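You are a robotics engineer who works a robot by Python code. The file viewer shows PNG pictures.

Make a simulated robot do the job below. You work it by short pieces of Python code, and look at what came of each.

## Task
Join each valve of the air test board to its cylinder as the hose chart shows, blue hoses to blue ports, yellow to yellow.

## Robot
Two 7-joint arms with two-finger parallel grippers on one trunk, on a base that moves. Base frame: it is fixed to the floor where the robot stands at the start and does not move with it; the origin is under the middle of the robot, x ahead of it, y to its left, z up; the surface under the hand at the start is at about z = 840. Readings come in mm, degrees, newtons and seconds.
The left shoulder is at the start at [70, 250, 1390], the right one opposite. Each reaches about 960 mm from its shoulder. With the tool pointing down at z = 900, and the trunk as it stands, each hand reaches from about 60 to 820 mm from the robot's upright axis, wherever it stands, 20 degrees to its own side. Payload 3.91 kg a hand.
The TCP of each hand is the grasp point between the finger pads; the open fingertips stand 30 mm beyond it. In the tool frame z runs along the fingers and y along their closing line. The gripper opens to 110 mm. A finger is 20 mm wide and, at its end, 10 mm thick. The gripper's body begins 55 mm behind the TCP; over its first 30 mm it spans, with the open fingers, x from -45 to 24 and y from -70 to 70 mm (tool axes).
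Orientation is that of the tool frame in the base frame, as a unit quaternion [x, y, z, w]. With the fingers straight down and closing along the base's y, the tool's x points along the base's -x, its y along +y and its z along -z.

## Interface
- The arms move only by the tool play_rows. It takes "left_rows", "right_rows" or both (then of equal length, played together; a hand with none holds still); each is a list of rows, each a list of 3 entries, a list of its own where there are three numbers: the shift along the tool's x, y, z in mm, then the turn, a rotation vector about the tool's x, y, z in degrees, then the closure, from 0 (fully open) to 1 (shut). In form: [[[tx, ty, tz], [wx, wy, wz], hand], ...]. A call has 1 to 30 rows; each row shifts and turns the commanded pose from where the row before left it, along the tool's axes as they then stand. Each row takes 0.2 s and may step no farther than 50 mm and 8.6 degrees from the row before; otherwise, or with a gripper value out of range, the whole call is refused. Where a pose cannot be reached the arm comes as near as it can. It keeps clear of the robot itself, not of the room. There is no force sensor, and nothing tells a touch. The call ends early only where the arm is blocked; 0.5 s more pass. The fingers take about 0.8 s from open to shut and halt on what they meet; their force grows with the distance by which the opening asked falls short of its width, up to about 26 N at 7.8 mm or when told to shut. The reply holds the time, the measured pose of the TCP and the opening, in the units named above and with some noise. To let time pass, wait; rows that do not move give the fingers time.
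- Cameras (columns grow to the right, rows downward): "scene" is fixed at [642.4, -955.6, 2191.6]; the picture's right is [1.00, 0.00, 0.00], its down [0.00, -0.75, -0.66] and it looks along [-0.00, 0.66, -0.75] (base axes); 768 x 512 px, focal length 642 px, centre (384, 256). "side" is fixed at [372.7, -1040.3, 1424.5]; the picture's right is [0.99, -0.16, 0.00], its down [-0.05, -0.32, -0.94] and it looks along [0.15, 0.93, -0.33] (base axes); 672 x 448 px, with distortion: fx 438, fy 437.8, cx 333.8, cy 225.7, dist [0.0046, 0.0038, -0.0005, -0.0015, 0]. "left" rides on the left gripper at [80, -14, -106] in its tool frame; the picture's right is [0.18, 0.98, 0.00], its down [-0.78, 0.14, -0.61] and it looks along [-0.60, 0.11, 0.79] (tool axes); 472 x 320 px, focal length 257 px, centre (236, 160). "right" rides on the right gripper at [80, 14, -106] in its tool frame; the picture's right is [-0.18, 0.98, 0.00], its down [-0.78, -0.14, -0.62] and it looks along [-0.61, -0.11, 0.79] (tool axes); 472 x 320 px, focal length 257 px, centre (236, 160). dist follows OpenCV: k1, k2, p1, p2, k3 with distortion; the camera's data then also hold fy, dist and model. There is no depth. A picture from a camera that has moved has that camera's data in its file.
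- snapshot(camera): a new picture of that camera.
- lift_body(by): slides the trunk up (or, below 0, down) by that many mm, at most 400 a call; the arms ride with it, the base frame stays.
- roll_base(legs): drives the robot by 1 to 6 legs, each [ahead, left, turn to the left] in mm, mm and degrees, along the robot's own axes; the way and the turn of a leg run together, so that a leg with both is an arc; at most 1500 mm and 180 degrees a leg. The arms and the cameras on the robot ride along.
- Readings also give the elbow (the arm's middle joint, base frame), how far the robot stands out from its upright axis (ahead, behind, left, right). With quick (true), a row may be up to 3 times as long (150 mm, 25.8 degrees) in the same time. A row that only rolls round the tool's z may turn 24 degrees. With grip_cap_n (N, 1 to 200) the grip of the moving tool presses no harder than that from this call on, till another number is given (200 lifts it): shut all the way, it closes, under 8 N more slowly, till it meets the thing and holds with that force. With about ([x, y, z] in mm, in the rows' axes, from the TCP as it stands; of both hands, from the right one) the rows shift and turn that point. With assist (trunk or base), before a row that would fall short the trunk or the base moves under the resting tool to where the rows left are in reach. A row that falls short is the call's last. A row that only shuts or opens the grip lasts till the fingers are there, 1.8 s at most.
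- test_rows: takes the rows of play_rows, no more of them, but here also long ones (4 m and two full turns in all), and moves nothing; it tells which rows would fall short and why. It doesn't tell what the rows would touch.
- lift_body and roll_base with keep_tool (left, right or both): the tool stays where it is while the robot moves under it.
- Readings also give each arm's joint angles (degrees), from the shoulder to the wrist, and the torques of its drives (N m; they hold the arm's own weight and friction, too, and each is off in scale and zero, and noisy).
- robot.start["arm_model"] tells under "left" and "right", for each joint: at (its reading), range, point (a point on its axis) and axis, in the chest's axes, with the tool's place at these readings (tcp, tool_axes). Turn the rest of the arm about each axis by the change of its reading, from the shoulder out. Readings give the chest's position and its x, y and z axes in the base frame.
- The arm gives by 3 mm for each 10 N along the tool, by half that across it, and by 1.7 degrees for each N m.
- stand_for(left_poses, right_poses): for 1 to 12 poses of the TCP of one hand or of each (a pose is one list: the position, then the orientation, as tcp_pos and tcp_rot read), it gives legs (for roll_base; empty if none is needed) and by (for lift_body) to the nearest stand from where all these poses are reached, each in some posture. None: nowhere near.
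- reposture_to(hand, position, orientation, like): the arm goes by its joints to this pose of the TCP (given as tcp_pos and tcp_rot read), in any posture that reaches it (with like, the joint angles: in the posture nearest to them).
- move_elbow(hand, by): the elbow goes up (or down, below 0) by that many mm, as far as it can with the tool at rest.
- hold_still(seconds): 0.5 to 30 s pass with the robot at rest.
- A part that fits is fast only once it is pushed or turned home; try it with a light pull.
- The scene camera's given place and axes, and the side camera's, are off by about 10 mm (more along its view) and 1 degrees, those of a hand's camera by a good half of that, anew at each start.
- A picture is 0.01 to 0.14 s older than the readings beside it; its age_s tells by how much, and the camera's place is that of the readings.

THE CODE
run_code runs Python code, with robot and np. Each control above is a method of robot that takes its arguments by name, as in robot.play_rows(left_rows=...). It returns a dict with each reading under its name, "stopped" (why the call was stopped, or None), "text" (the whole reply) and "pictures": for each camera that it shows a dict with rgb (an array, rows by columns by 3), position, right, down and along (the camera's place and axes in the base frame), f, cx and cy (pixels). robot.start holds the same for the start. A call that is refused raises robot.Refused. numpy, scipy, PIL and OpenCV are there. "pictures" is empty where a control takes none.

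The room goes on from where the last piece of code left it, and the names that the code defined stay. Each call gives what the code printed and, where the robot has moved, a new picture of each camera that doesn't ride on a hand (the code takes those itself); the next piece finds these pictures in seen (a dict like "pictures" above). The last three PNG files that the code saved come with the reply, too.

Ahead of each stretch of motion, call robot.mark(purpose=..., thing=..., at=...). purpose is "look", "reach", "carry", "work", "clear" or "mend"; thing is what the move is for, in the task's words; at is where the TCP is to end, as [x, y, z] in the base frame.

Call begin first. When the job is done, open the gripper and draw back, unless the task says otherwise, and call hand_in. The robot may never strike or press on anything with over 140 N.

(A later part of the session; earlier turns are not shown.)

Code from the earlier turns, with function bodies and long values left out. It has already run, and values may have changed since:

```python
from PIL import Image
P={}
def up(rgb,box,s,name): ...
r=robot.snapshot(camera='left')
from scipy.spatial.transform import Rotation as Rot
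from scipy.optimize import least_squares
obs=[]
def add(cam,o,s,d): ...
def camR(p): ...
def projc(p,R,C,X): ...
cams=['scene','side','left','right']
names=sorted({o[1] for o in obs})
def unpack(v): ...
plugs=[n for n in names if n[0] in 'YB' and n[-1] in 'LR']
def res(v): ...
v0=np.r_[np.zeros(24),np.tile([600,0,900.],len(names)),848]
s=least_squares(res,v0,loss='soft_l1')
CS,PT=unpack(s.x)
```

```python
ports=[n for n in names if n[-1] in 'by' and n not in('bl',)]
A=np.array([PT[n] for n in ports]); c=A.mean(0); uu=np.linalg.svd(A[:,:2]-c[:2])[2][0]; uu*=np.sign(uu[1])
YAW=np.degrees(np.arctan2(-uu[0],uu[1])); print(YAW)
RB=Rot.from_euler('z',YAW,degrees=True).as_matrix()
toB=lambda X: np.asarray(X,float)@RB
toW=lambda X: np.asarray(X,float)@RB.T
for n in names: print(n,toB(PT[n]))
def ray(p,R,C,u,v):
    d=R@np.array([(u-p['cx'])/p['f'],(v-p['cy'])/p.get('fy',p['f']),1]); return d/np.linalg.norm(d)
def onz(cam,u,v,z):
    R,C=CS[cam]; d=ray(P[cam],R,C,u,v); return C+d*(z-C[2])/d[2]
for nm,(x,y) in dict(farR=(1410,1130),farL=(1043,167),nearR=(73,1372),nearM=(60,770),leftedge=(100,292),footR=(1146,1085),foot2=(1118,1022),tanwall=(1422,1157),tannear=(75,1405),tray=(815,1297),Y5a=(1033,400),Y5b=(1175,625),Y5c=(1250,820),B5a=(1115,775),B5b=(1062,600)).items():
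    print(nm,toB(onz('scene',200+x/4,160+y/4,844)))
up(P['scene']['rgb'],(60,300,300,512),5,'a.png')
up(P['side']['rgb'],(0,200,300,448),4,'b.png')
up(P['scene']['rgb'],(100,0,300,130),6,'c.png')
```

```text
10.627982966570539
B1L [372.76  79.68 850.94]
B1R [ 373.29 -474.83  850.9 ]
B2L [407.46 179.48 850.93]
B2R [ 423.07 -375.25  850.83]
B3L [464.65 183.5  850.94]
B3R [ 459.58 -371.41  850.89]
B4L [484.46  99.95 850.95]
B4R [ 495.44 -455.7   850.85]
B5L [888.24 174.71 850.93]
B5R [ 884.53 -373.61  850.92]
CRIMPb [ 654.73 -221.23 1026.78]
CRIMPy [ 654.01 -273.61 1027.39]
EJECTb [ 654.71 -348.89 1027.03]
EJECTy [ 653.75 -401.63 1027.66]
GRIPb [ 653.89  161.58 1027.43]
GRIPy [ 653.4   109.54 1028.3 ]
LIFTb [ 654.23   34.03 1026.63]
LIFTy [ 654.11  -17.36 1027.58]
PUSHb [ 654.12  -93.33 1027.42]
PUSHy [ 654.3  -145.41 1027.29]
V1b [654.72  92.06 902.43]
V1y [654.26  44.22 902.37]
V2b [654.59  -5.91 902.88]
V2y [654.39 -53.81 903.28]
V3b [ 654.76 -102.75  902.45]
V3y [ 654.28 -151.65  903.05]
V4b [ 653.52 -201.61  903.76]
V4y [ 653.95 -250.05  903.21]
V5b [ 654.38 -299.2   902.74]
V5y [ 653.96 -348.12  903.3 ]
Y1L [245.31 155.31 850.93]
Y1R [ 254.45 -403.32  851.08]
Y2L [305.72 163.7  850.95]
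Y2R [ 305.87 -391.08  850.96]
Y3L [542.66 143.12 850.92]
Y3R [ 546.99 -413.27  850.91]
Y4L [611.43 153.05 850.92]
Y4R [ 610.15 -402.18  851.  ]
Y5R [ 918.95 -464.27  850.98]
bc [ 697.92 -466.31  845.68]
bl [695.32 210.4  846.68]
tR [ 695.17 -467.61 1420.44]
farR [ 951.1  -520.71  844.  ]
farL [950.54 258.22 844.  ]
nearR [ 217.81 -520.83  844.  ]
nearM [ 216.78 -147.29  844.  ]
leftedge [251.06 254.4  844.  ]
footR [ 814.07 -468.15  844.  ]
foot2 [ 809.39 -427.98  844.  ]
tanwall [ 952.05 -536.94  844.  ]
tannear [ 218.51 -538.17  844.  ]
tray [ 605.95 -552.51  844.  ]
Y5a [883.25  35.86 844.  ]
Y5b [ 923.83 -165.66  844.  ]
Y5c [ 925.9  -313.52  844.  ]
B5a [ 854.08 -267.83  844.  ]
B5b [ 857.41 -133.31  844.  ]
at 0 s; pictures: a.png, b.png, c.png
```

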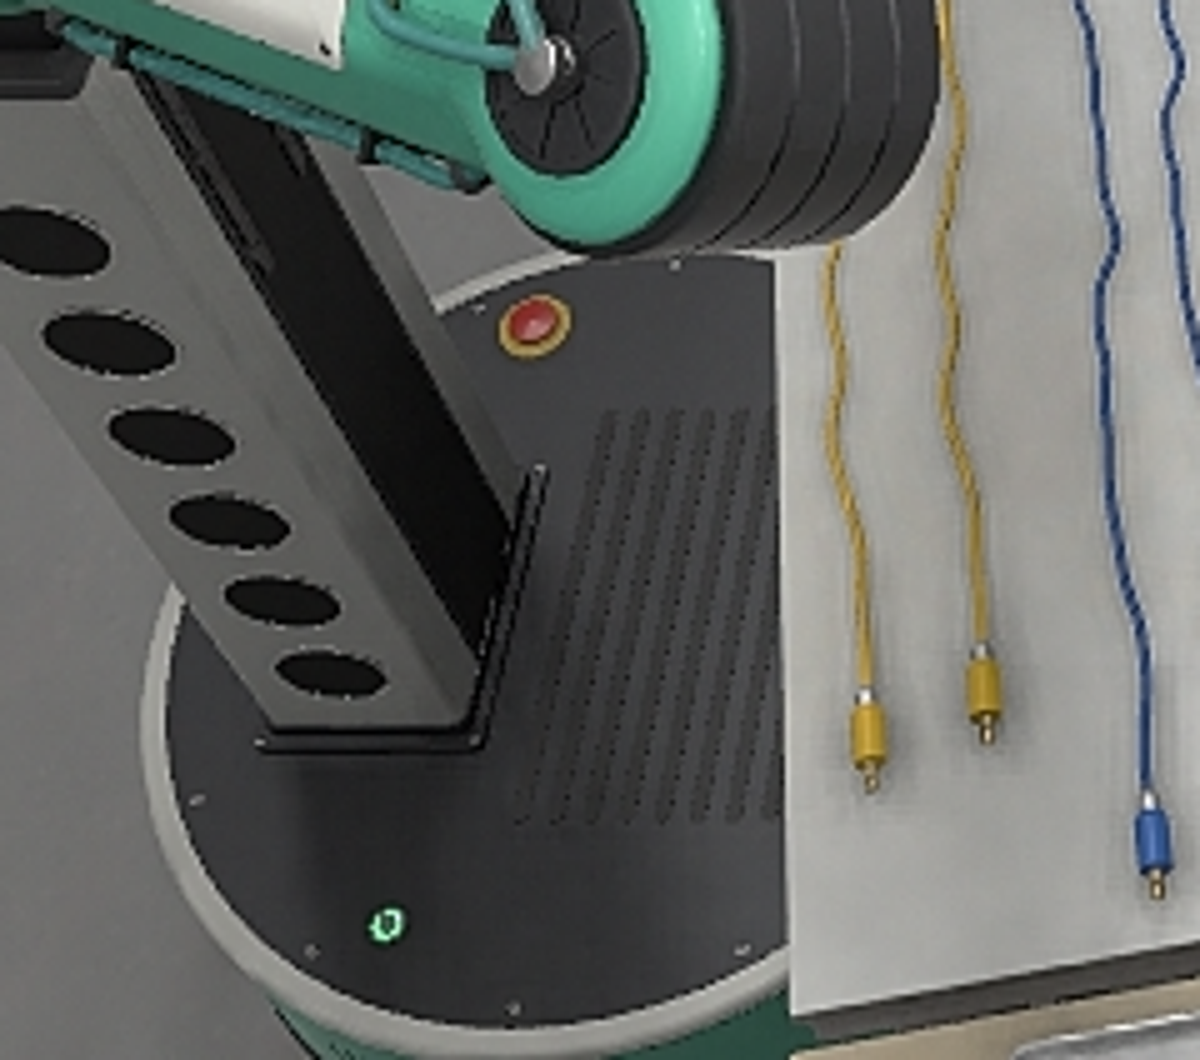

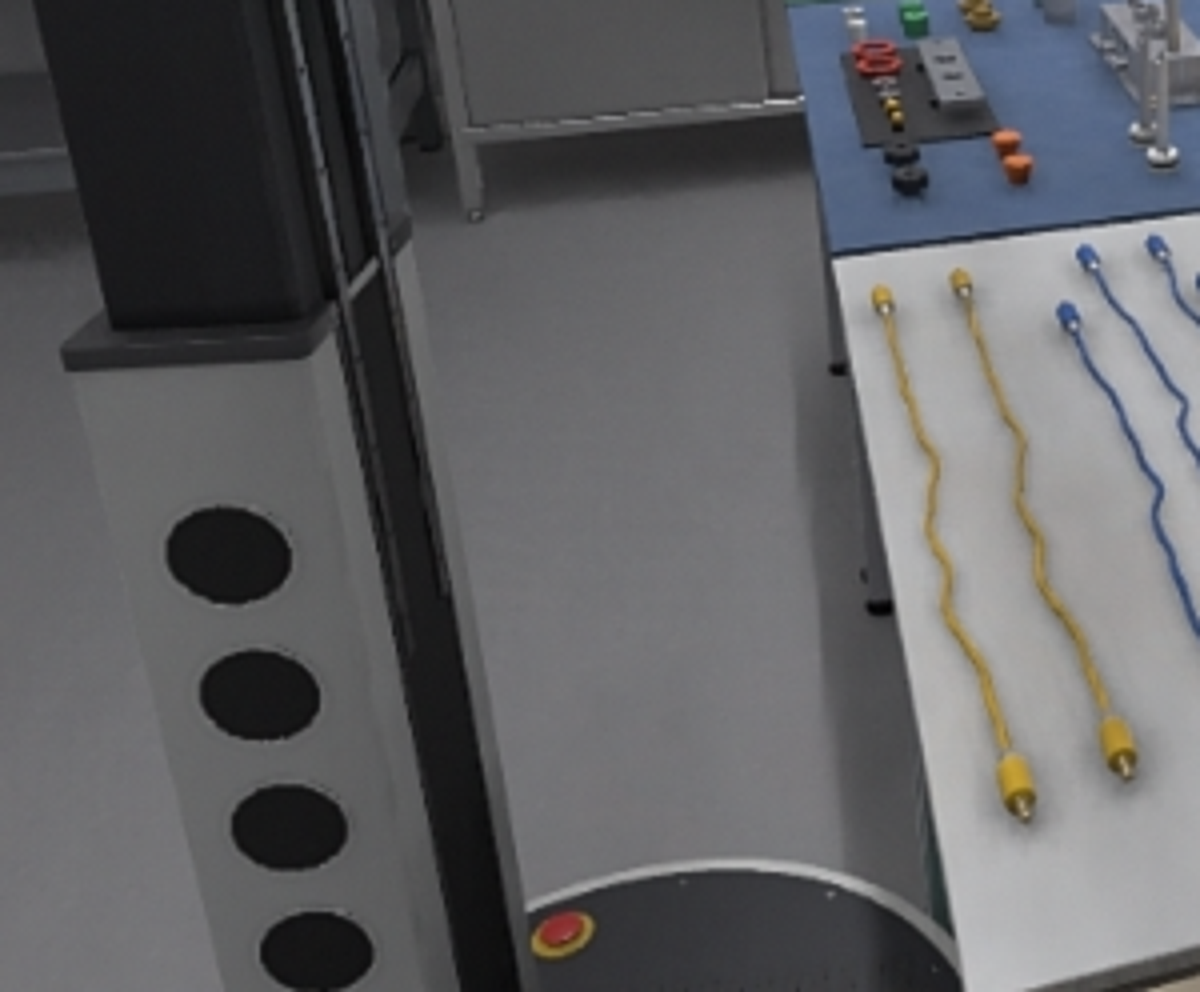

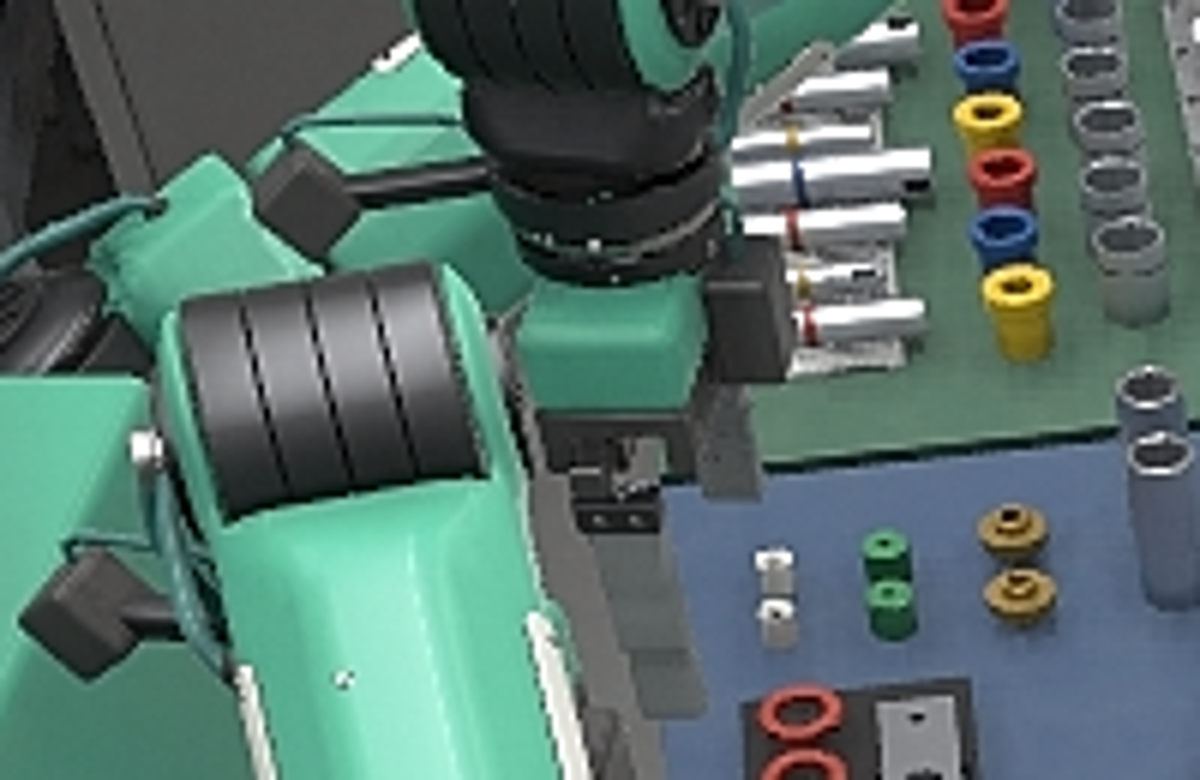

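```python
AM=robot.start['arm_model']
def rv(a,deg): return Rot.from_rotvec(np.radians(deg)*np.asarray(a)/np.linalg.norm(a)).as_matrix()
def fk(h,q):
    m=AM[h]; R=np.eye(3); t=np.zeros(3); pts=[]
    for i in range(7):
        p=np.array(m['point'][i]); pts.append(R@p+t)
        Ri=rv(m['axis'][i],q[i]-m['at'][i]); t=t+R@(p-Ri@p); R=R@Ri
    return R@np.array(m['tcp'])+t, R@np.array(m['tool_axes']).T, np.array(pts)
def Rz(d): return Rot.from_euler('z',d,degrees=True).as_matrix()
def toolR(yaw,tilt):
    # board frame; yaw of the forward direction from +n, tilt from straight down toward forward; camera trails
    s,c=np.sin(np.radians(tilt)),np.cos(np.radians(tilt))
    return Rz(yaw)@np.array([[-c,0,-s],[0,1,0],[s,0,-c]]).T
def ik(h,p,R,q0,base=(0,-128,0),zc=1390,w=0.15):
    Rb=Rz(base[2]); pc=Rb.T@(np.array(p)-[base[0],base[1],zc])-[5,0,0]; Rc=Rb.T@R
    rg=np.array(AM[h]['range']); mid=rg.mean(1); half=(rg[:,1]-rg[:,0])/2
    def f(q):
        a,b,_=fk(h,q); return np.r_[a-pc,np.degrees(Rot.from_matrix(b@Rc.T).as_rotvec())*3,w*((q-mid)/half)**3*10]
    s=least_squares(f,np.clip(q0,rg[:,0]+.1,rg[:,1]-.1),bounds=(rg[:,0],rg[:,1]))
    pts=(fk(h,s.x)[2]+[5,0,0])@Rb.T+[base[0],base[1],zc]
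    return s.x,np.linalg.norm(s.fun[:6]),pts
Q0={h:np.array(AM[h]['at']) for h in AM}
for h in ['left','right']:
    for nm,p,y in [('Y1L',(245,155,851),90),('B3L',(464,183,851),90),('Y4L',(560,153,851),90),('Y1R',(254,-403,851),-90),('B1R',(373,-475,851),-90),('Y3R',(547,-413,851),-90),('V1b',(640,92,903),0),('V5y',(640,-348,903),0),('GRIPb',(640,162,1027),0),('EJy',(640,-402,1027),0)]:
        R=toolR(y,30); q,e,pts=ik(h,np.array(p)-25*R[:,2],R,Q0[h],zc=1350)
        print(h,nm,q.round(0),round(e,1),pts[3].round(0))
R_,C_=CS['side']
for (x,y) in [(880,610),(838,372)]: print('foot',toB(onz('side',x/4,200+y/4,0)))
```

```text
left Y1L [  18.   48.  -77.  129.   21. -115.  167.] 0.0 [ 162.  406. 1083.]
left B3L [  44.   44.  -81.  104.   39. -103.  153.] 0.0 [ 285.  384. 1137.]
left Y4L [ 55.  34. -87.  87.  45. -98. 148.] 0.0 [ 353.  329. 1157.]
left Y1R [ 27.  -4. -87.  94.  27. -69.   2.] 0.0 [256.  73. 999.]
left B1R [ 41. -15. -87.  70.  44. -58.  -7.] 0.0 [ 323.   -1. 1065.]
left Y3R [ 53. -13. -83.  51.  68. -52. -32.] 0.0 [ 380.   15. 1121.]
left V1b [ 46.  42. -70.  99.  31. -67.  60.] 0.0 [ 299.  375. 1140.]
left V5y [ 58. -17. -86.  52.  29. -73.  77.] 0.0 [ 393.  -11. 1154.]
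left GRIPb [ 62.  55. -75. 108.  48. -69.  57.] 0.0 [ 288.  439. 1239.]
left EJy [ 73. -23. -89.  51.  44. -79.  79.] 0.0 [ 415.  -52. 1246.]
right Y1L [  55.  -11. -114.   94. -142.   52. -148.] 0.0 [ 386. -284. 1123.]
right B3L [  80.  -22. -134.   66.  -90.   19. -172.] 10.6 [ 426. -212. 1273.]
right Y4L [  81.  -20. -138.   61.  -90.   14. -172.] 36.1 [ 435. -228. 1280.]
right Y1R [  62.   39. -126.  128. -136.   97.   17.] 0.0 [ 347. -620. 1191.]
right B1R [  63.   51. -113.  117. -135.   91.   -9.] 0.0 [ 302. -679. 1224.]
right Y3R [  72.   33. -113.   90. -120.   86.  -21.] 0.0 [ 398. -579. 1238.]
right V1b [  69.  -18. -105.   52. -133.   66.  -94.] 0.0 [ 419. -239. 1211.]
right V5y [  66.   43.  -97.   99. -143.   58. -105.] 0.0 [ 347. -639. 1225.]
right GRIPb [  73.  -23.  -90.   51. -136.   76. -101.] 9.9 [ 416. -203. 1247.]
right EJy [  77.   54.  -94.  109. -130.   63. -115.] 0.0 [ 314. -691. 1292.]
foot [ 261.12 1000.17    0.  ]
foot [ 257.01 1713.17    0.  ]
at 0 s; pictures: none, as the robot has not moved
```

```python
TILT=35
T={'left':[('Y1L',(245,155,851),90),('Y2L',(306,164,851),90),('B1L',(373,80,851),90),('B2L',(407,180,851),90),('B4L',(484,100,851),90),('Y4L',(560,153,851),90),('V1b',(640,92,903),0),('V3y',(640,-152,903),0),('GRIPb',(640,162,1027),0),('CRy',(640,-274,1027),0)],
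'right':[('Y1R',(254,-403,851),-90),('B1R',(373,-475,851),-90),('B4R',(495,-456,851),-90),('Y3R',(547,-413,851),-90),('V2b',(640,-6,903),0),('V5y',(640,-348,903),0),('PUb',(640,-93,1027),0),('EJy',(640,-402,1027),0)]}
for base,zc in [((0,0,-10.6),1390),((-80,-128,0),1390),((-80,-128,0),1300)]:
  print(base,zc)
  for h in T:
    for nm,p,y in T[h]:
        R=toolR(y,TILT); q,e,pts=ik(h,np.array(p)-25*R[:,2],R,Q0[h],base=base,zc=zc)
        print('  ',h,nm,q.round(0),round(e,1),pts[3].round(0))
```

```text
(0, 0, -10.6) 1390
   left Y1L [   8.   35.  -72.  120.   14. -115.  172.] 30.9 [ 207.  432. 1055.]
   left Y2L [  19.   36.  -75.  116.   24. -115.  172.] 20.5 [ 267.  427. 1075.]
   left B1L [  32.   24.  -80.  102.   33. -115.  172.] 20.5 [ 340.  339. 1076.]
   left B2L [  31.   35.  -77.  106.   32. -115.  169.] 0.0 [ 330.  411. 1103.]
   left B4L [  45.   24.  -85.   89.   42. -111.  169.] 0.0 [ 402.  324. 1127.]
   left Y4L [  49.   28.  -84.   82.   43. -105.  159.] 0.0 [ 417.  347. 1153.]
   left V1b [ 33.  36. -62. 100.  13. -72.  71.] 0.0 [ 344.  417. 1118.]
   left V3y [ 48.   6. -79.  74.  14. -78.  82.] 0.0 [ 417.  201. 1129.]
   left GRIPb [ 52.  54. -74. 115.  30. -75.  76.] 0.0 [ 372.  501. 1241.]
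   left CRy [ 68.  -8. -89.  64.  34. -82.  88.] 0.0 [ 460.   90. 1246.]
   right Y1R [  56.   49. -120.  118. -148.   94.   -8.] 0.0 [ 193. -584. 1230.]
   right B1R [  61.   50. -112.  103. -142.   85.  -26.] 0.0 [ 200. -590. 1252.]
   right B4R [  67.   36. -112.   84. -132.   81.  -34.] 0.0 [ 280. -533. 1252.]
   right Y3R [  68.   27. -113.   74. -127.   81.  -36.] 0.0 [ 322. -484. 1248.]
   right V2b [  69.    1. -111.   75. -146.   59.  -90.] 0.0 [ 390. -315. 1240.]
   right V5y [  62.   41.  -96.   86. -145.   43. -119.] 0.0 [ 252. -551. 1240.]
   right PUb [  81.   16. -107.   94. -138.   64.  -94.] 0.0 [ 385. -417. 1325.]
   right EJy [  75.   51.  -97.   96. -130.   47. -128.] 0.0 [ 223. -598. 1317.]
(-80, -128, 0) 1390
   left Y1L [  18.   40.  -70.  114.   17. -115.  156.] 0.0 [  97.  365. 1091.]
   left Y2L [  14.   34.  -54.  107.    9. -115.  140.] 0.0 [  82.  334. 1063.]
   left B1L [  40.   27.  -81.   94.   31. -111.  157.] 0.0 [ 227.  286. 1113.]
   left B2L [  37.   36.  -73.   94.   28. -106.  146.] 0.0 [ 196.  344. 1128.]
   left B4L [  50.   23.  -84.   76.   37. -102.  148.] 0.0 [ 279.  260. 1150.]
   left Y4L [ 51.  21. -77.  62.  33. -96. 134.] 0.0 [ 288.  247. 1154.]
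   left V1b [ 41.  32. -61.  81.  25. -58.  50.] 0.0 [ 229.  319. 1136.]
   left V3y [ 52.   6. -76.  65.  20. -65.  67.] 0.0 [ 307.  146. 1147.]
   left GRIPb [ 55.  46. -67.  93.  40. -62.  50.] 0.0 [ 232.  398. 1229.]
   left CRy [ 68.  -6. -86.  61.  34. -73.  74.] 0.0 [ 357.   58. 1242.]
   right Y1R [  63.   34. -124.  113. -130.   94.    8.] 0.0 [ 291. -588. 1229.]
   right B1R [  65.   41. -115.  100. -131.   88.  -14.] 0.0 [ 269. -629. 1250.]
   right B4R [  68.   31. -113.   78. -124.   84.  -27.] 0.0 [ 314. -567. 1250.]
   right Y3R [  68.   22. -112.   65. -120.   84.  -32.] 0.0 [ 339. -508. 1242.]
   right V2b [  68.   -9. -108.   50. -137.   55.  -96.] 0.0 [ 352. -297. 1238.]
   right V5y [  65.   35. -100.   81. -145.   47. -107.] 0.0 [ 296. -594. 1247.]
   right PUb [  82.    8. -107.   77. -131.   63.  -94.] 0.0 [ 384. -416. 1328.]
   right EJy [  75.   47.  -97.   93. -134.   53. -116.] 0.0 [ 270. -655. 1314.]
(-80, -128, 0) 1300
   left Y1L [  44.   47.  -92.  127.   40. -115.  172.] 7.1 [ 193.  399. 1095.]
   left Y2L [  53.   45.  -95.  119.   45. -111.  170.] 0.0 [ 228.  390. 1122.]
   left B1L [  63.   30. -101.  105.   55. -109.  172.] 0.0 [ 307.  304. 1137.]
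   left B2L [  62.   42.  -97.  105.   50. -104.  159.] 0.0 [ 265.  374. 1155.]
   left B4L [  70.   27. -103.   88.   58. -101.  158.] 0.0 [ 333.  283. 1170.]
   left Y4L [ 69.  27. -98.  74.  54. -97. 144.] 0.0 [ 330.  285. 1166.]
   left V1b [ 53.  38. -69.  90.  33. -65.  55.] 0.0 [ 255.  353. 1109.]
   left V3y [ 61.  10. -81.  76.  29. -72.  71.] 0.0 [ 341.  172. 1113.]
   left GRIPb [ 68.  50. -74.  98.  49. -67.  51.] 0.0 [ 246.  415. 1203.]
   left CRy [ 79.  -5. -89.  67.  45. -77.  76.] 0.0 [ 380.   70. 1225.]
   right Y1R [  77.   35. -128.  125. -121.   96.   12.] 0.0 [ 315. -595. 1212.]
   right B1R [  76.   45. -118.  111. -124.   93.  -13.] 0.0 [ 273. -650. 1223.]
   right B4R [  78.   35. -115.   89. -118.   89.  -25.] 0.0 [ 320. -592. 1225.]
   right Y3R [  78.   26. -115.   77. -114.   89.  -29.] 0.0 [ 349. -537. 1220.]
   right V2b [  77.   -5. -107.   62. -132.   62.  -95.] 0.0 [ 376. -325. 1205.]
   right V5y [  73.   40.  -99.   90. -139.   54. -109.] 0.0 [ 297. -618. 1206.]
   right PUb [  90.   10. -105.   82. -124.   67.  -96.] 0.0 [ 388. -427. 1299.]
   right EJy [  84.   49.  -96.   98. -126.   59. -119.] 0.0 [ 266. -667. 1270.]
at 0 s; pictures: none, as the robot has not moved
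```

```python
from scipy.spatial.transform import Slerp
LAST={}
def keep(r):
    for k,v in r.items():
        if k not in('pictures','text'): LAST[k]=v
    return r
keep(robot.start)
def pose(h):
    return toB(LAST[h+'_tcp_pos']), RB.T@Rot.from_quat(LAST[h+'_tcp_rot']).as_matrix()
def base_to(n,u,hd):
    x,y,t=LAST['robot x, y, heading']; W=toW([n,u,0]); dt=YAW+hd-t
    d=Rz(-(t+dt/2))@np.array([W[0]-x,W[1]-y,0]); a=np.radians(dt)/2
    d=d*(a/np.sin(a) if abs(a)>1e-6 else 1)
    return [float(d[0]),float(d[1]),float(dt)]
VIEWS=[]
def snap(c,n=1):
    rs=[robot.snapshot(camera=c) for _ in range(n)]
    ps=[r['pictures'][c] for r in rs]; p=dict(ps[-1])
    p['rgb']=np.mean([q['rgb'] for q in ps],0).round().astype(np.uint8)
    for k in('position','right','down','along'): p[k]=np.mean([q[k] for q in ps],0)
    p['jit']=np.std([q['position'] for q in ps],0); p['cam']=c; p['keys']=list(rs[-1].keys())
    if c in('left','right'): p['tcp']=pose(c); p['gap']=LAST[c+'_finger_gap']
    VIEWS.append(p); p['id']=len(VIEWS)-1
    return p
for c in('left','right','scene','side'):
    p=snap(c,4); print(p['id'],p['jit'],p['keys'])
robot.mark(purpose='reach',thing='yellow hose for valve 2',at=toW([547,-400,880]).tolist())
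leg=base_to(-80,-128,0); print(leg)
r=keep(robot.roll_base(legs=[leg])); print(r['text'])
print(toB(LAST['robot x, y, heading'][:2]+[0]))
pl=snap('left',4); pr=snap('right',4)
up(pl['rgb'],(0,0,472,230),3,'a.png'); up(pr['rgb'],(0,0,472,230),3,'b.png')
```

```text
0 [0. 0. 0.] ['stopped', 'text', 'taken', 'pictures']
1 [0. 0. 0.] ['stopped', 'text', 'taken', 'pictures']
2 [0. 0. 0.] ['stopped', 'text', 'taken', 'pictures']
3 [0. 0. 0.] ['stopped', 'text', 'taken', 'pictures']
[-68.82470445443691, -134.41596105564668, 10.727982966570538]
time_s: 2.0
left_tcp_pos: [246.8, 30.1, 1460.1]
left_tcp_rot: [-0.094, 0.996, 0.0, -0.001]
left_finger_gap: 110.0
left_joint angles: [114.5, 34.7, -66.4, 125.5, 129.7, -106.0, 100.9]
left_joint torques: [15.73, -1.71, 5.8, -6.38, 0.15, 0.02, -0.17]
left_elbow: [225.0, 382.6, 1538.5]
right_tcp_pos: [285.6, -211.0, 1464.9]
right_tcp_rot: [-0.094, 0.996, 0.0, -0.001]
right_finger_gap: 110.0
right_joint angles: [104.5, 32.1, -53.4, 126.5, -50.5, 115.0, -72.3]
right_joint torques: [25.3, -0.65, 3.36, -4.45, 0.08, 0.17, -0.11]
right_elbow: [423.7, -508.8, 1488.7]
trunk travel left (down, up): [-825.0, 115.0]
robot x, y, heading: [-55.9, -144.0, 10.6]
stands out: [489.0, 290.0, 542.0, 532.0]
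chest position: [-51.0, -142.1, 1389.6]
chest axes: [[0.9824, 0.187, -0.0033], [-0.187, 0.9824, 0.0001], [0.0033, 0.0005, 1.0]]
[ -81.5  -131.22    0.  ]
at 2 s; pictures: scene, side, a.png, b.png
```

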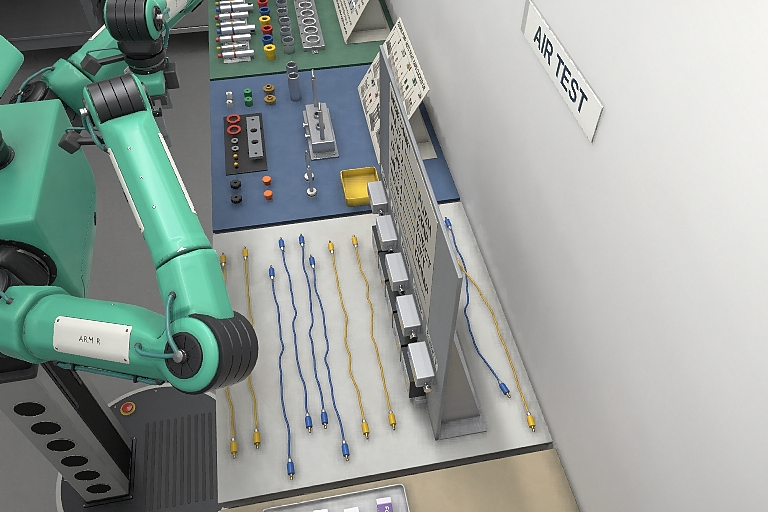

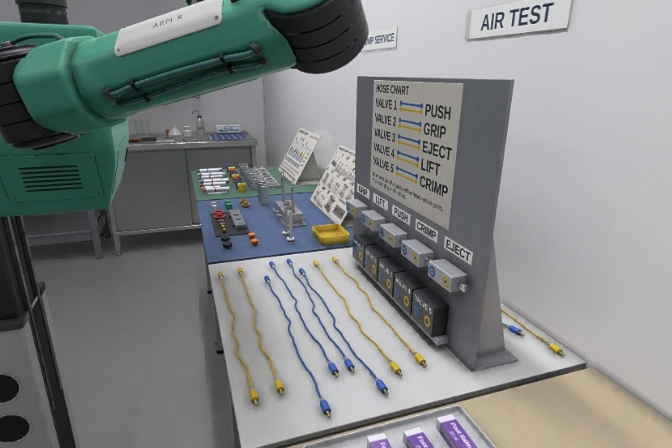

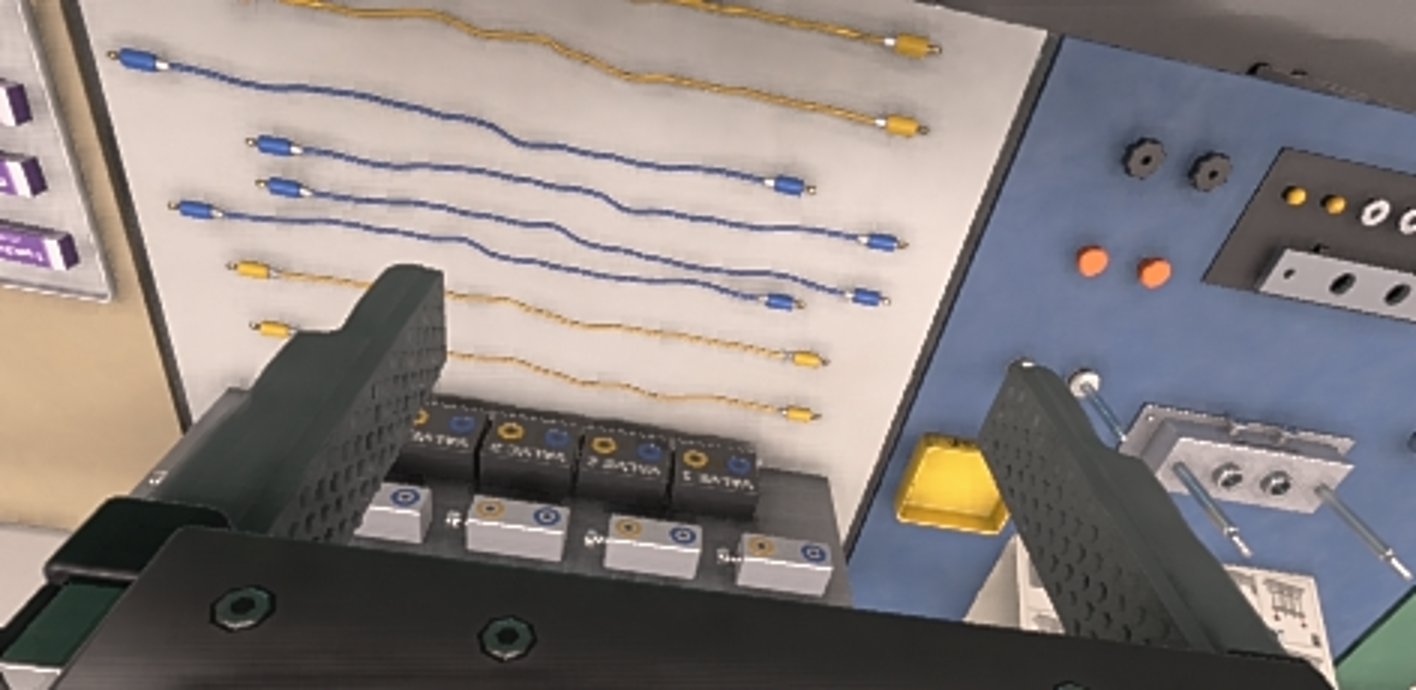

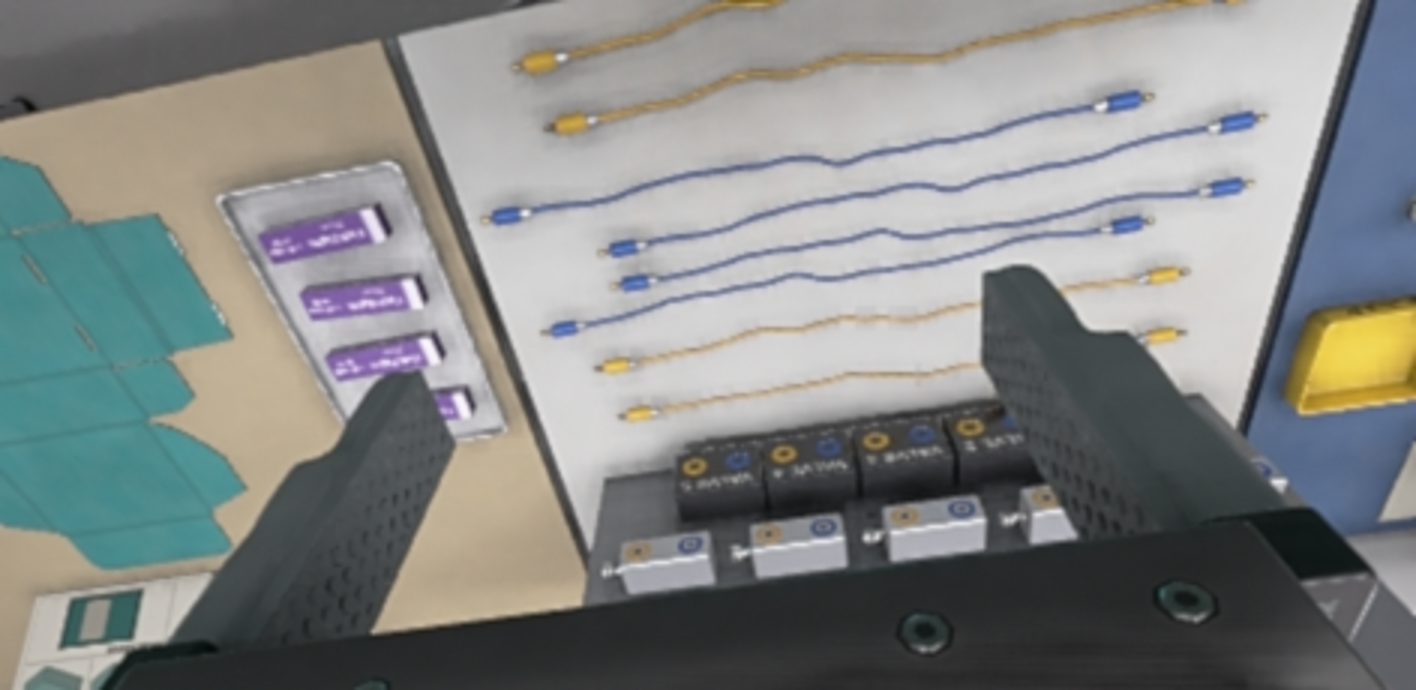

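```python
from scipy.interpolate import CubicSpline
def cl(gap): return float(np.clip(1-gap/110,0,1))
GAP={'left':110.,'right':110.}
def bez(ctrl,n=200):
    from scipy.special import comb
    c=np.array(ctrl,float); k=len(c)-1; t=np.linspace(0,1,n)[:,None]
    return sum(comb(k,i)*t**i*(1-t)**(k-i)*c[i] for i in range(k+1))
def sm(t): t=np.clip(t,0,1); return t*t*(3-2*t)
def dense(ctrl,R0,R1,g0,g1,rw=(0,1),gw=(0,1),pt=(0,0,0),rots=None):
    # path of the tool point pt; turn and grip change within windows of the way
    X=bez(ctrl); L=np.r_[0,np.cumsum(np.linalg.norm(np.diff(X,axis=0),axis=1))]
    s=L/L[-1] if L[-1]>1e-6 else np.linspace(0,1,len(X))
    a=np.clip((s-rw[0])/(rw[1]-rw[0]),0,1); a=0.5*a+0.5*sm(a)
    Rs=Slerp([0,1],Rot.from_matrix([R0,R1]))(a).as_matrix() if rots is None else np.array([rots(x) for x in a])
    g=g0+(g1-g0)*np.clip((s-gw[0])/(gw[1]-gw[0]),0,1)
    return X-Rs@np.array(pt,float),Rs,g
def cat(*ds): return tuple(np.concatenate([d[i] for d in ds]) for i in range(3))
def sample(d,v=42,w=7.8,N=None,acc=2,dec=3):
    X,Rs,g=d; RR=Rot.from_matrix(Rs)
    dp=np.linalg.norm(np.diff(X,axis=0),axis=1); dr=np.degrees((RR[:-1].inv()*RR[1:]).magnitude())
    c=np.r_[0,np.cumsum(np.maximum(np.maximum(dp/v,dr/w),1e-9))]
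    def prof(n): i=np.arange(n); return np.minimum(1,np.minimum((i+1)/(acc+.5),(n-i)/(dec+.5)))
    n=1
    while prof(n).sum()<c[-1]: n+=1
    if N: n=max(n,N)
    t=np.cumsum(prof(n)); t=np.minimum(t/t[-1]*c[-1],c[-1])
    return [(np.array([np.interp(x,c,X[:,k]) for k in range(3)]),Slerp(c,RR)(x).as_matrix(),float(np.interp(x,c,g))) for x in t]
def torows(p,R,seq):
    rows=[]
    for p1,R1,g in seq:
        rows.append([(R.T@(p1-p)).tolist(),np.degrees(Rot.from_matrix(R.T@R1).as_rotvec()).tolist(),cl(g)]); p,R=p1,R1
    return rows
CMD={h:pose(h) for h in('left','right')}
def play(test=False,**seqs):
    kw={k:seqs.pop(k) for k in list(seqs) if k not in('left','right')}
    n=max(len(s) for s in seqs.values())
    seqs={h:list(s)+[s[-1]]*(n-len(s)) for h,s in seqs.items()}
    rows={h:torows(*CMD[h],s) for h,s in seqs.items()}
    if test:
        for i in range(0,1):
            st=int(np.ceil(n/30)); idx=list(range(n-1,-1,-st))[::-1]
            t=robot.test_rows(**{h+'_rows':torows(*CMD[h],[s[j] for j in idx]) for h,s in seqs.items()}); print(n,'rows:',t['text'])
        return t
    for i in range(0,n,30):
        r=keep(robot.play_rows(**{h+'_rows':x[i:i+30] for h,x in rows.items()},**kw))
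        for h,s in seqs.items():
            e=s[min(i+29,n-1)]; CMD[h]=(e[0],e[1]); GAP[h]=e[2]
        if r['stopped']:
            print('STOPPED',r['stopped']); print(r['text'])
            for h in seqs: CMD[h]=pose(h)
            raise RuntimeError('stopped')
    for h in seqs: rep(h)
    return r
def rep(h):
    p,R=pose(h); print(h,'t',LAST['time_s'],'tcp',p,'err',p-CMD[h][0],np.degrees(Rot.from_matrix(R@CMD[h][1].T).as_rotvec()),'gap',LAST[h+'_finger_gap'],'q',np.round(LAST[h+'_joint angles']),'elb',toB(LAST[h+'_elbow']).round())
def mark(purpose,thing,p): robot.mark(purpose=purpose,thing=thing,at=toW(p).round(1).tolist())
PB={n:toB(PT[n]) for n in names}
G=np.array([-0.75,0,28.9])
Rg=toolR(-90,TILT); tg=PB['Y3R']-Rg@G; hov=tg+[0,0,70]
p0,R0=CMD['right']
d=dense([p0,p0*0.5+hov*0.5+[30,-20,0],hov+[0,0,130],hov],R0,Rg,110,40,rw=(0,0.92),gw=(0.5,0.9))
sq=sample(d); play(test=True,right=sq)
k=int(len(d[0])*0.5); d1=tuple(x[:k+1] for x in d); d2=tuple(x[k:] for x in d)
print(d1[0][-1],d1[2][-1])
```

```text
18 rows: every row is in reach
[ 463.67 -361.42 1154.41] 87.34755735774482
at 2 s; pictures: scene, side
```

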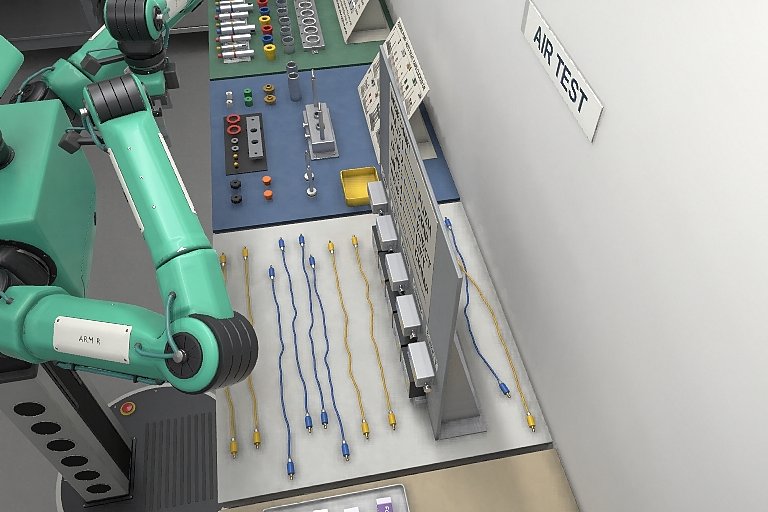

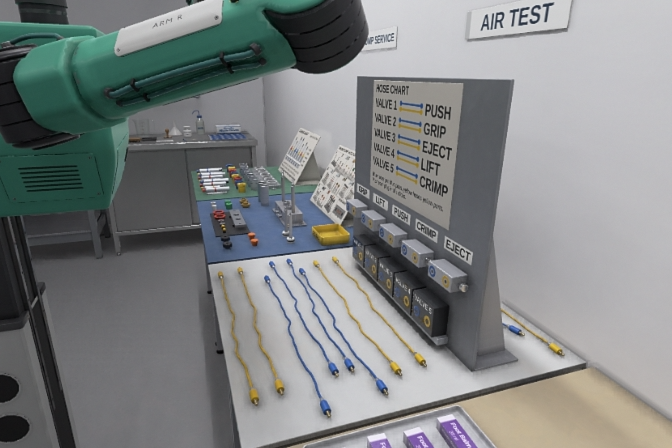

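```python
mark('reach','yellow hose for valve 2',tg)
play(right=sq)
pr=snap('right',4); ps=snap('side',4); pl=snap('left',2)
up(pr['rgb'],(0,0,472,320),3,'a.png'); up(ps['rgb'],(230,160,530,400),5,'b.png')
```

```text
right t 6.8 tcp [ 543.59 -393.81  944.7 ] err [-3.4   2.27  0.54] [ 0.14  0.02 -0.26] gap 40.2 q [  75.   26. -111.   77. -117.   90.  -29.] elb [ 344. -541. 1290.]
at 7 s; pictures: scene, side, a.png, b.png
```

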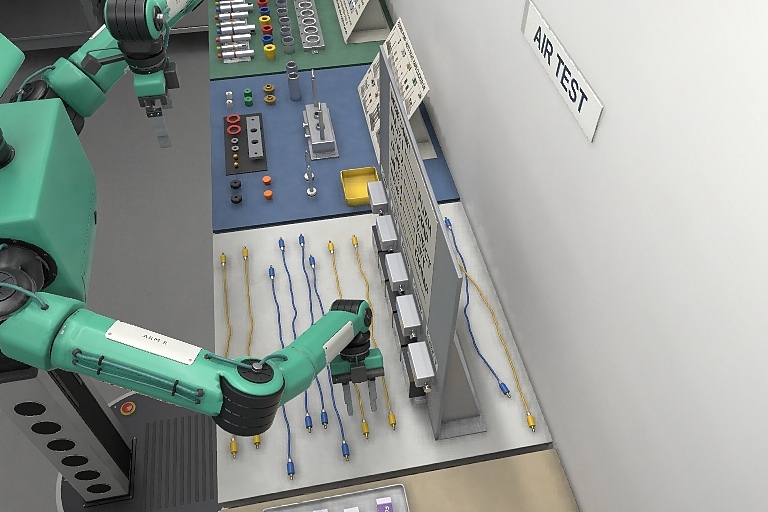

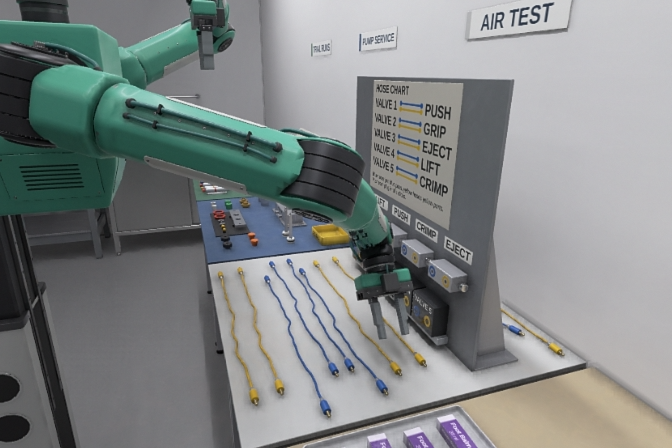

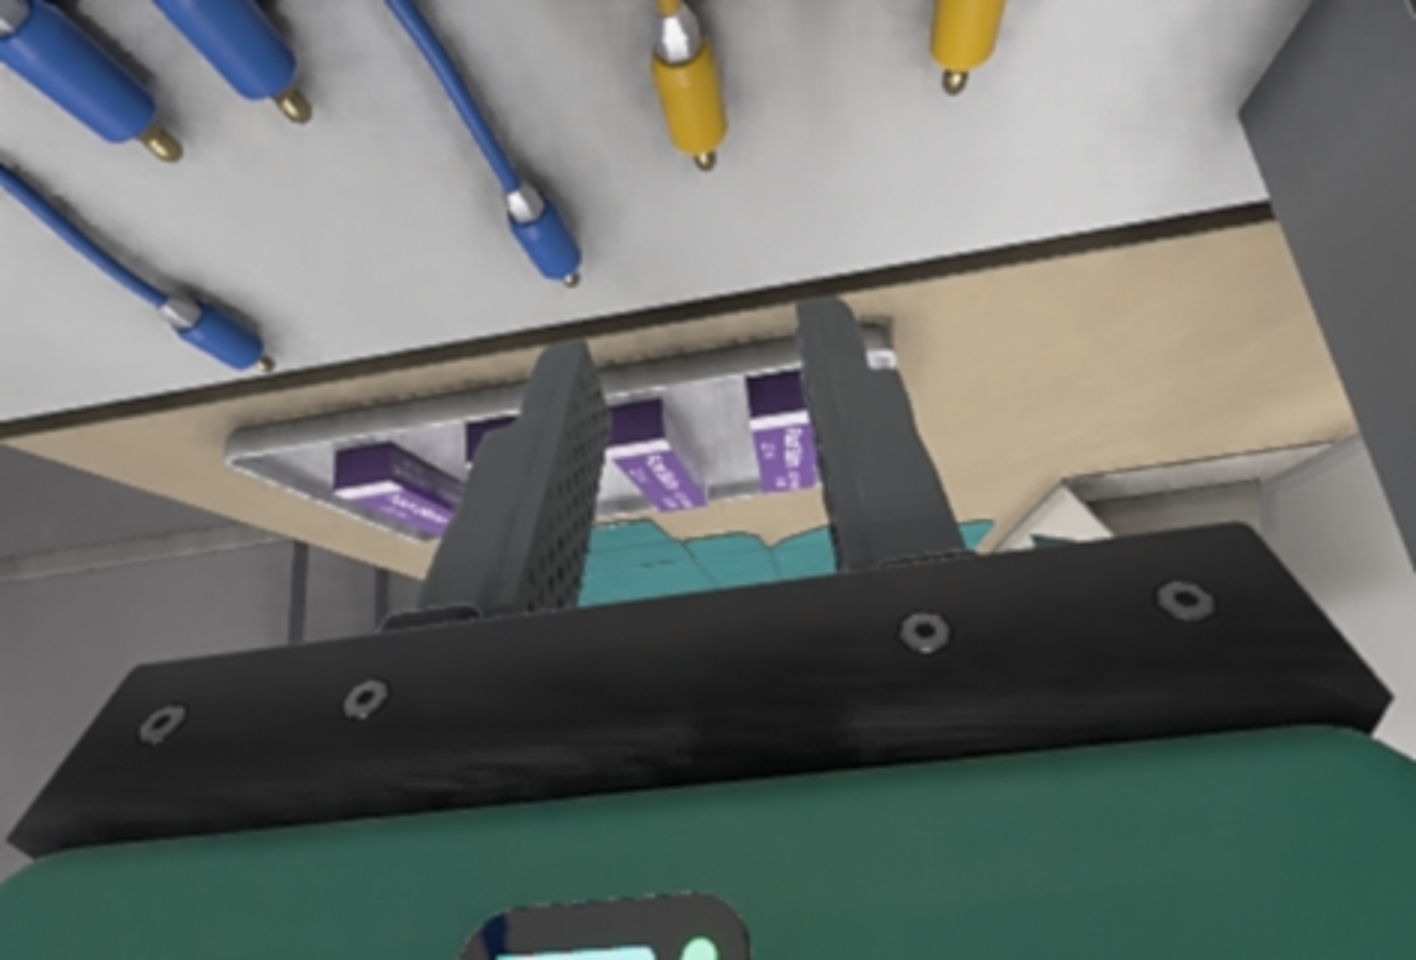

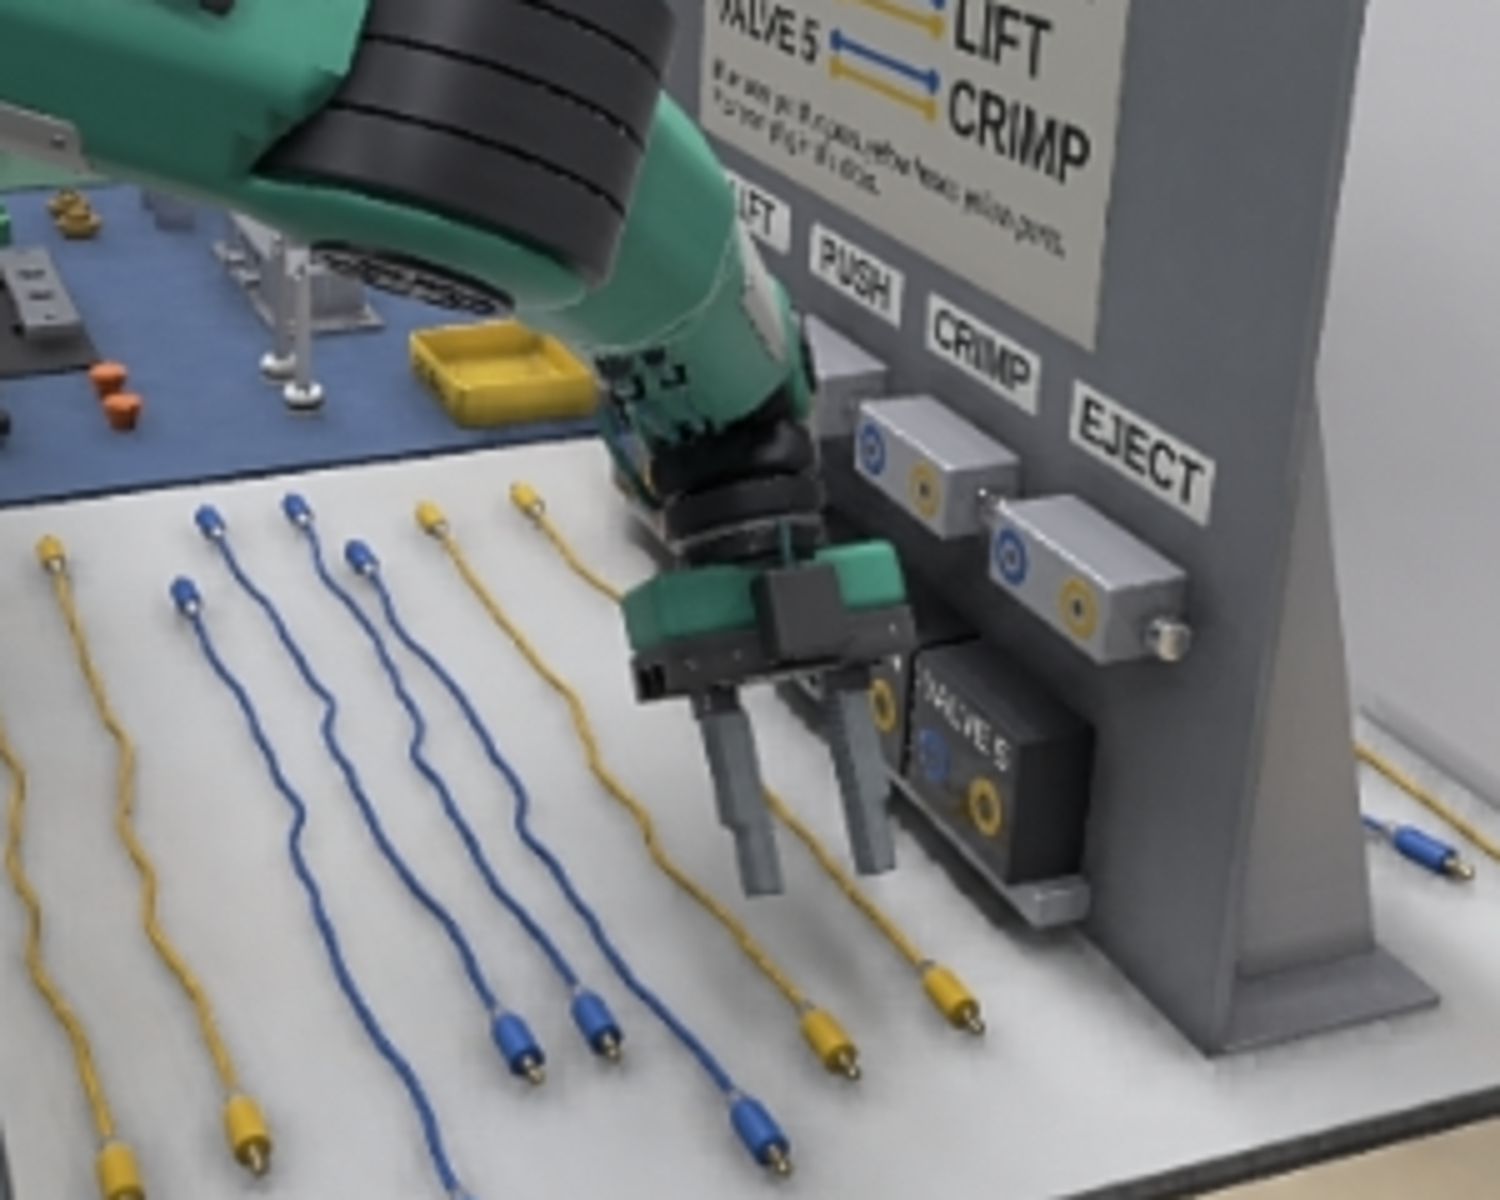

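```python
print([(v['id'],v['cam']) for v in VIEWS])
def nomcam(h):
    s=1 if h=='right' else -1
    return np.array([80,14*s,-106.])
for v in VIEWS:
    if 'tcp' in v:
        p,R=v['tcp']; Rc=RB.T@camR(v); print(v['id'],v['cam'],R.T@(toB(v['position'])-p),np.degrees(Rot.from_matrix(R.T@Rc).as_rotvec()))
def zoom(rgb,box,s,gam=1.0,grid=10):
    from PIL import ImageDraw
    a=(255*(rgb/255.)**gam).astype(np.uint8)
    im=Image.fromarray(a).crop(box); im=im.resize((im.width*s,im.height*s),Image.BICUBIC); dr=ImageDraw.Draw(im)
    if grid:
        for x in range(-(-box[0]//grid)*grid,box[2],grid): dr.line([((x-box[0])*s,0),((x-box[0])*s,8)],fill=(255,0,0)); dr.text(((x-box[0])*s+2,8),str(x),fill=(255,0,0))
        for y in range(-(-box[1]//grid)*grid,box[3],grid): dr.line([(0,(y-box[1])*s),(8,(y-box[1])*s)],fill=(255,0,0)); dr.text((10,(y-box[1])*s),str(y),fill=(255,0,0))
    return im
def side_by(ims,name):
    W=sum(i.width for i in ims); H=max(i.height for i in ims); o=Image.new('RGB',(W,H)); x=0
    for i in ims: o.paste(i,(x,0)); x+=i.width
    o.save(name)
side_by([zoom(VIEWS[6]['rgb'],(150,90,220,210),10,0.7),zoom(VIEWS[6]['rgb'],(250,90,320,210),10,0.7)],'a.png')
side_by([zoom(VIEWS[5]['rgb'],(95,80,165,200),10,0.7),zoom(VIEWS[5]['rgb'],(315,80,385,200),10,0.7)],'b.png')
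zoom(VIEWS[6]['rgb'],(155,0,345,105),8).save('c.png')
```

```text
[(0, 'left'), (1, 'right'), (2, 'scene'), (3, 'side'), (4, 'left'), (5, 'right'), (6, 'right'), (7, 'side'), (8, 'left')]
0 left [  81.17  -13.96 -106.3 ] [-31.48 -26.35  76.41]
1 right [  80.72   15.4  -106.08] [-27.78 -33.16  96.18]
4 left [  80.15  -13.46 -106.34] [-31.56 -26.43  76.68]
5 right [  80.69   14.13 -106.54] [-27.66 -33.1   96.22]
6 right [  78.85   13.34 -105.02] [-27.71 -33.1   96.12]
8 left [  80.05  -13.48 -106.34] [-31.54 -26.43  76.65]
at 7 s; pictures: a.png, b.png, c.png
```

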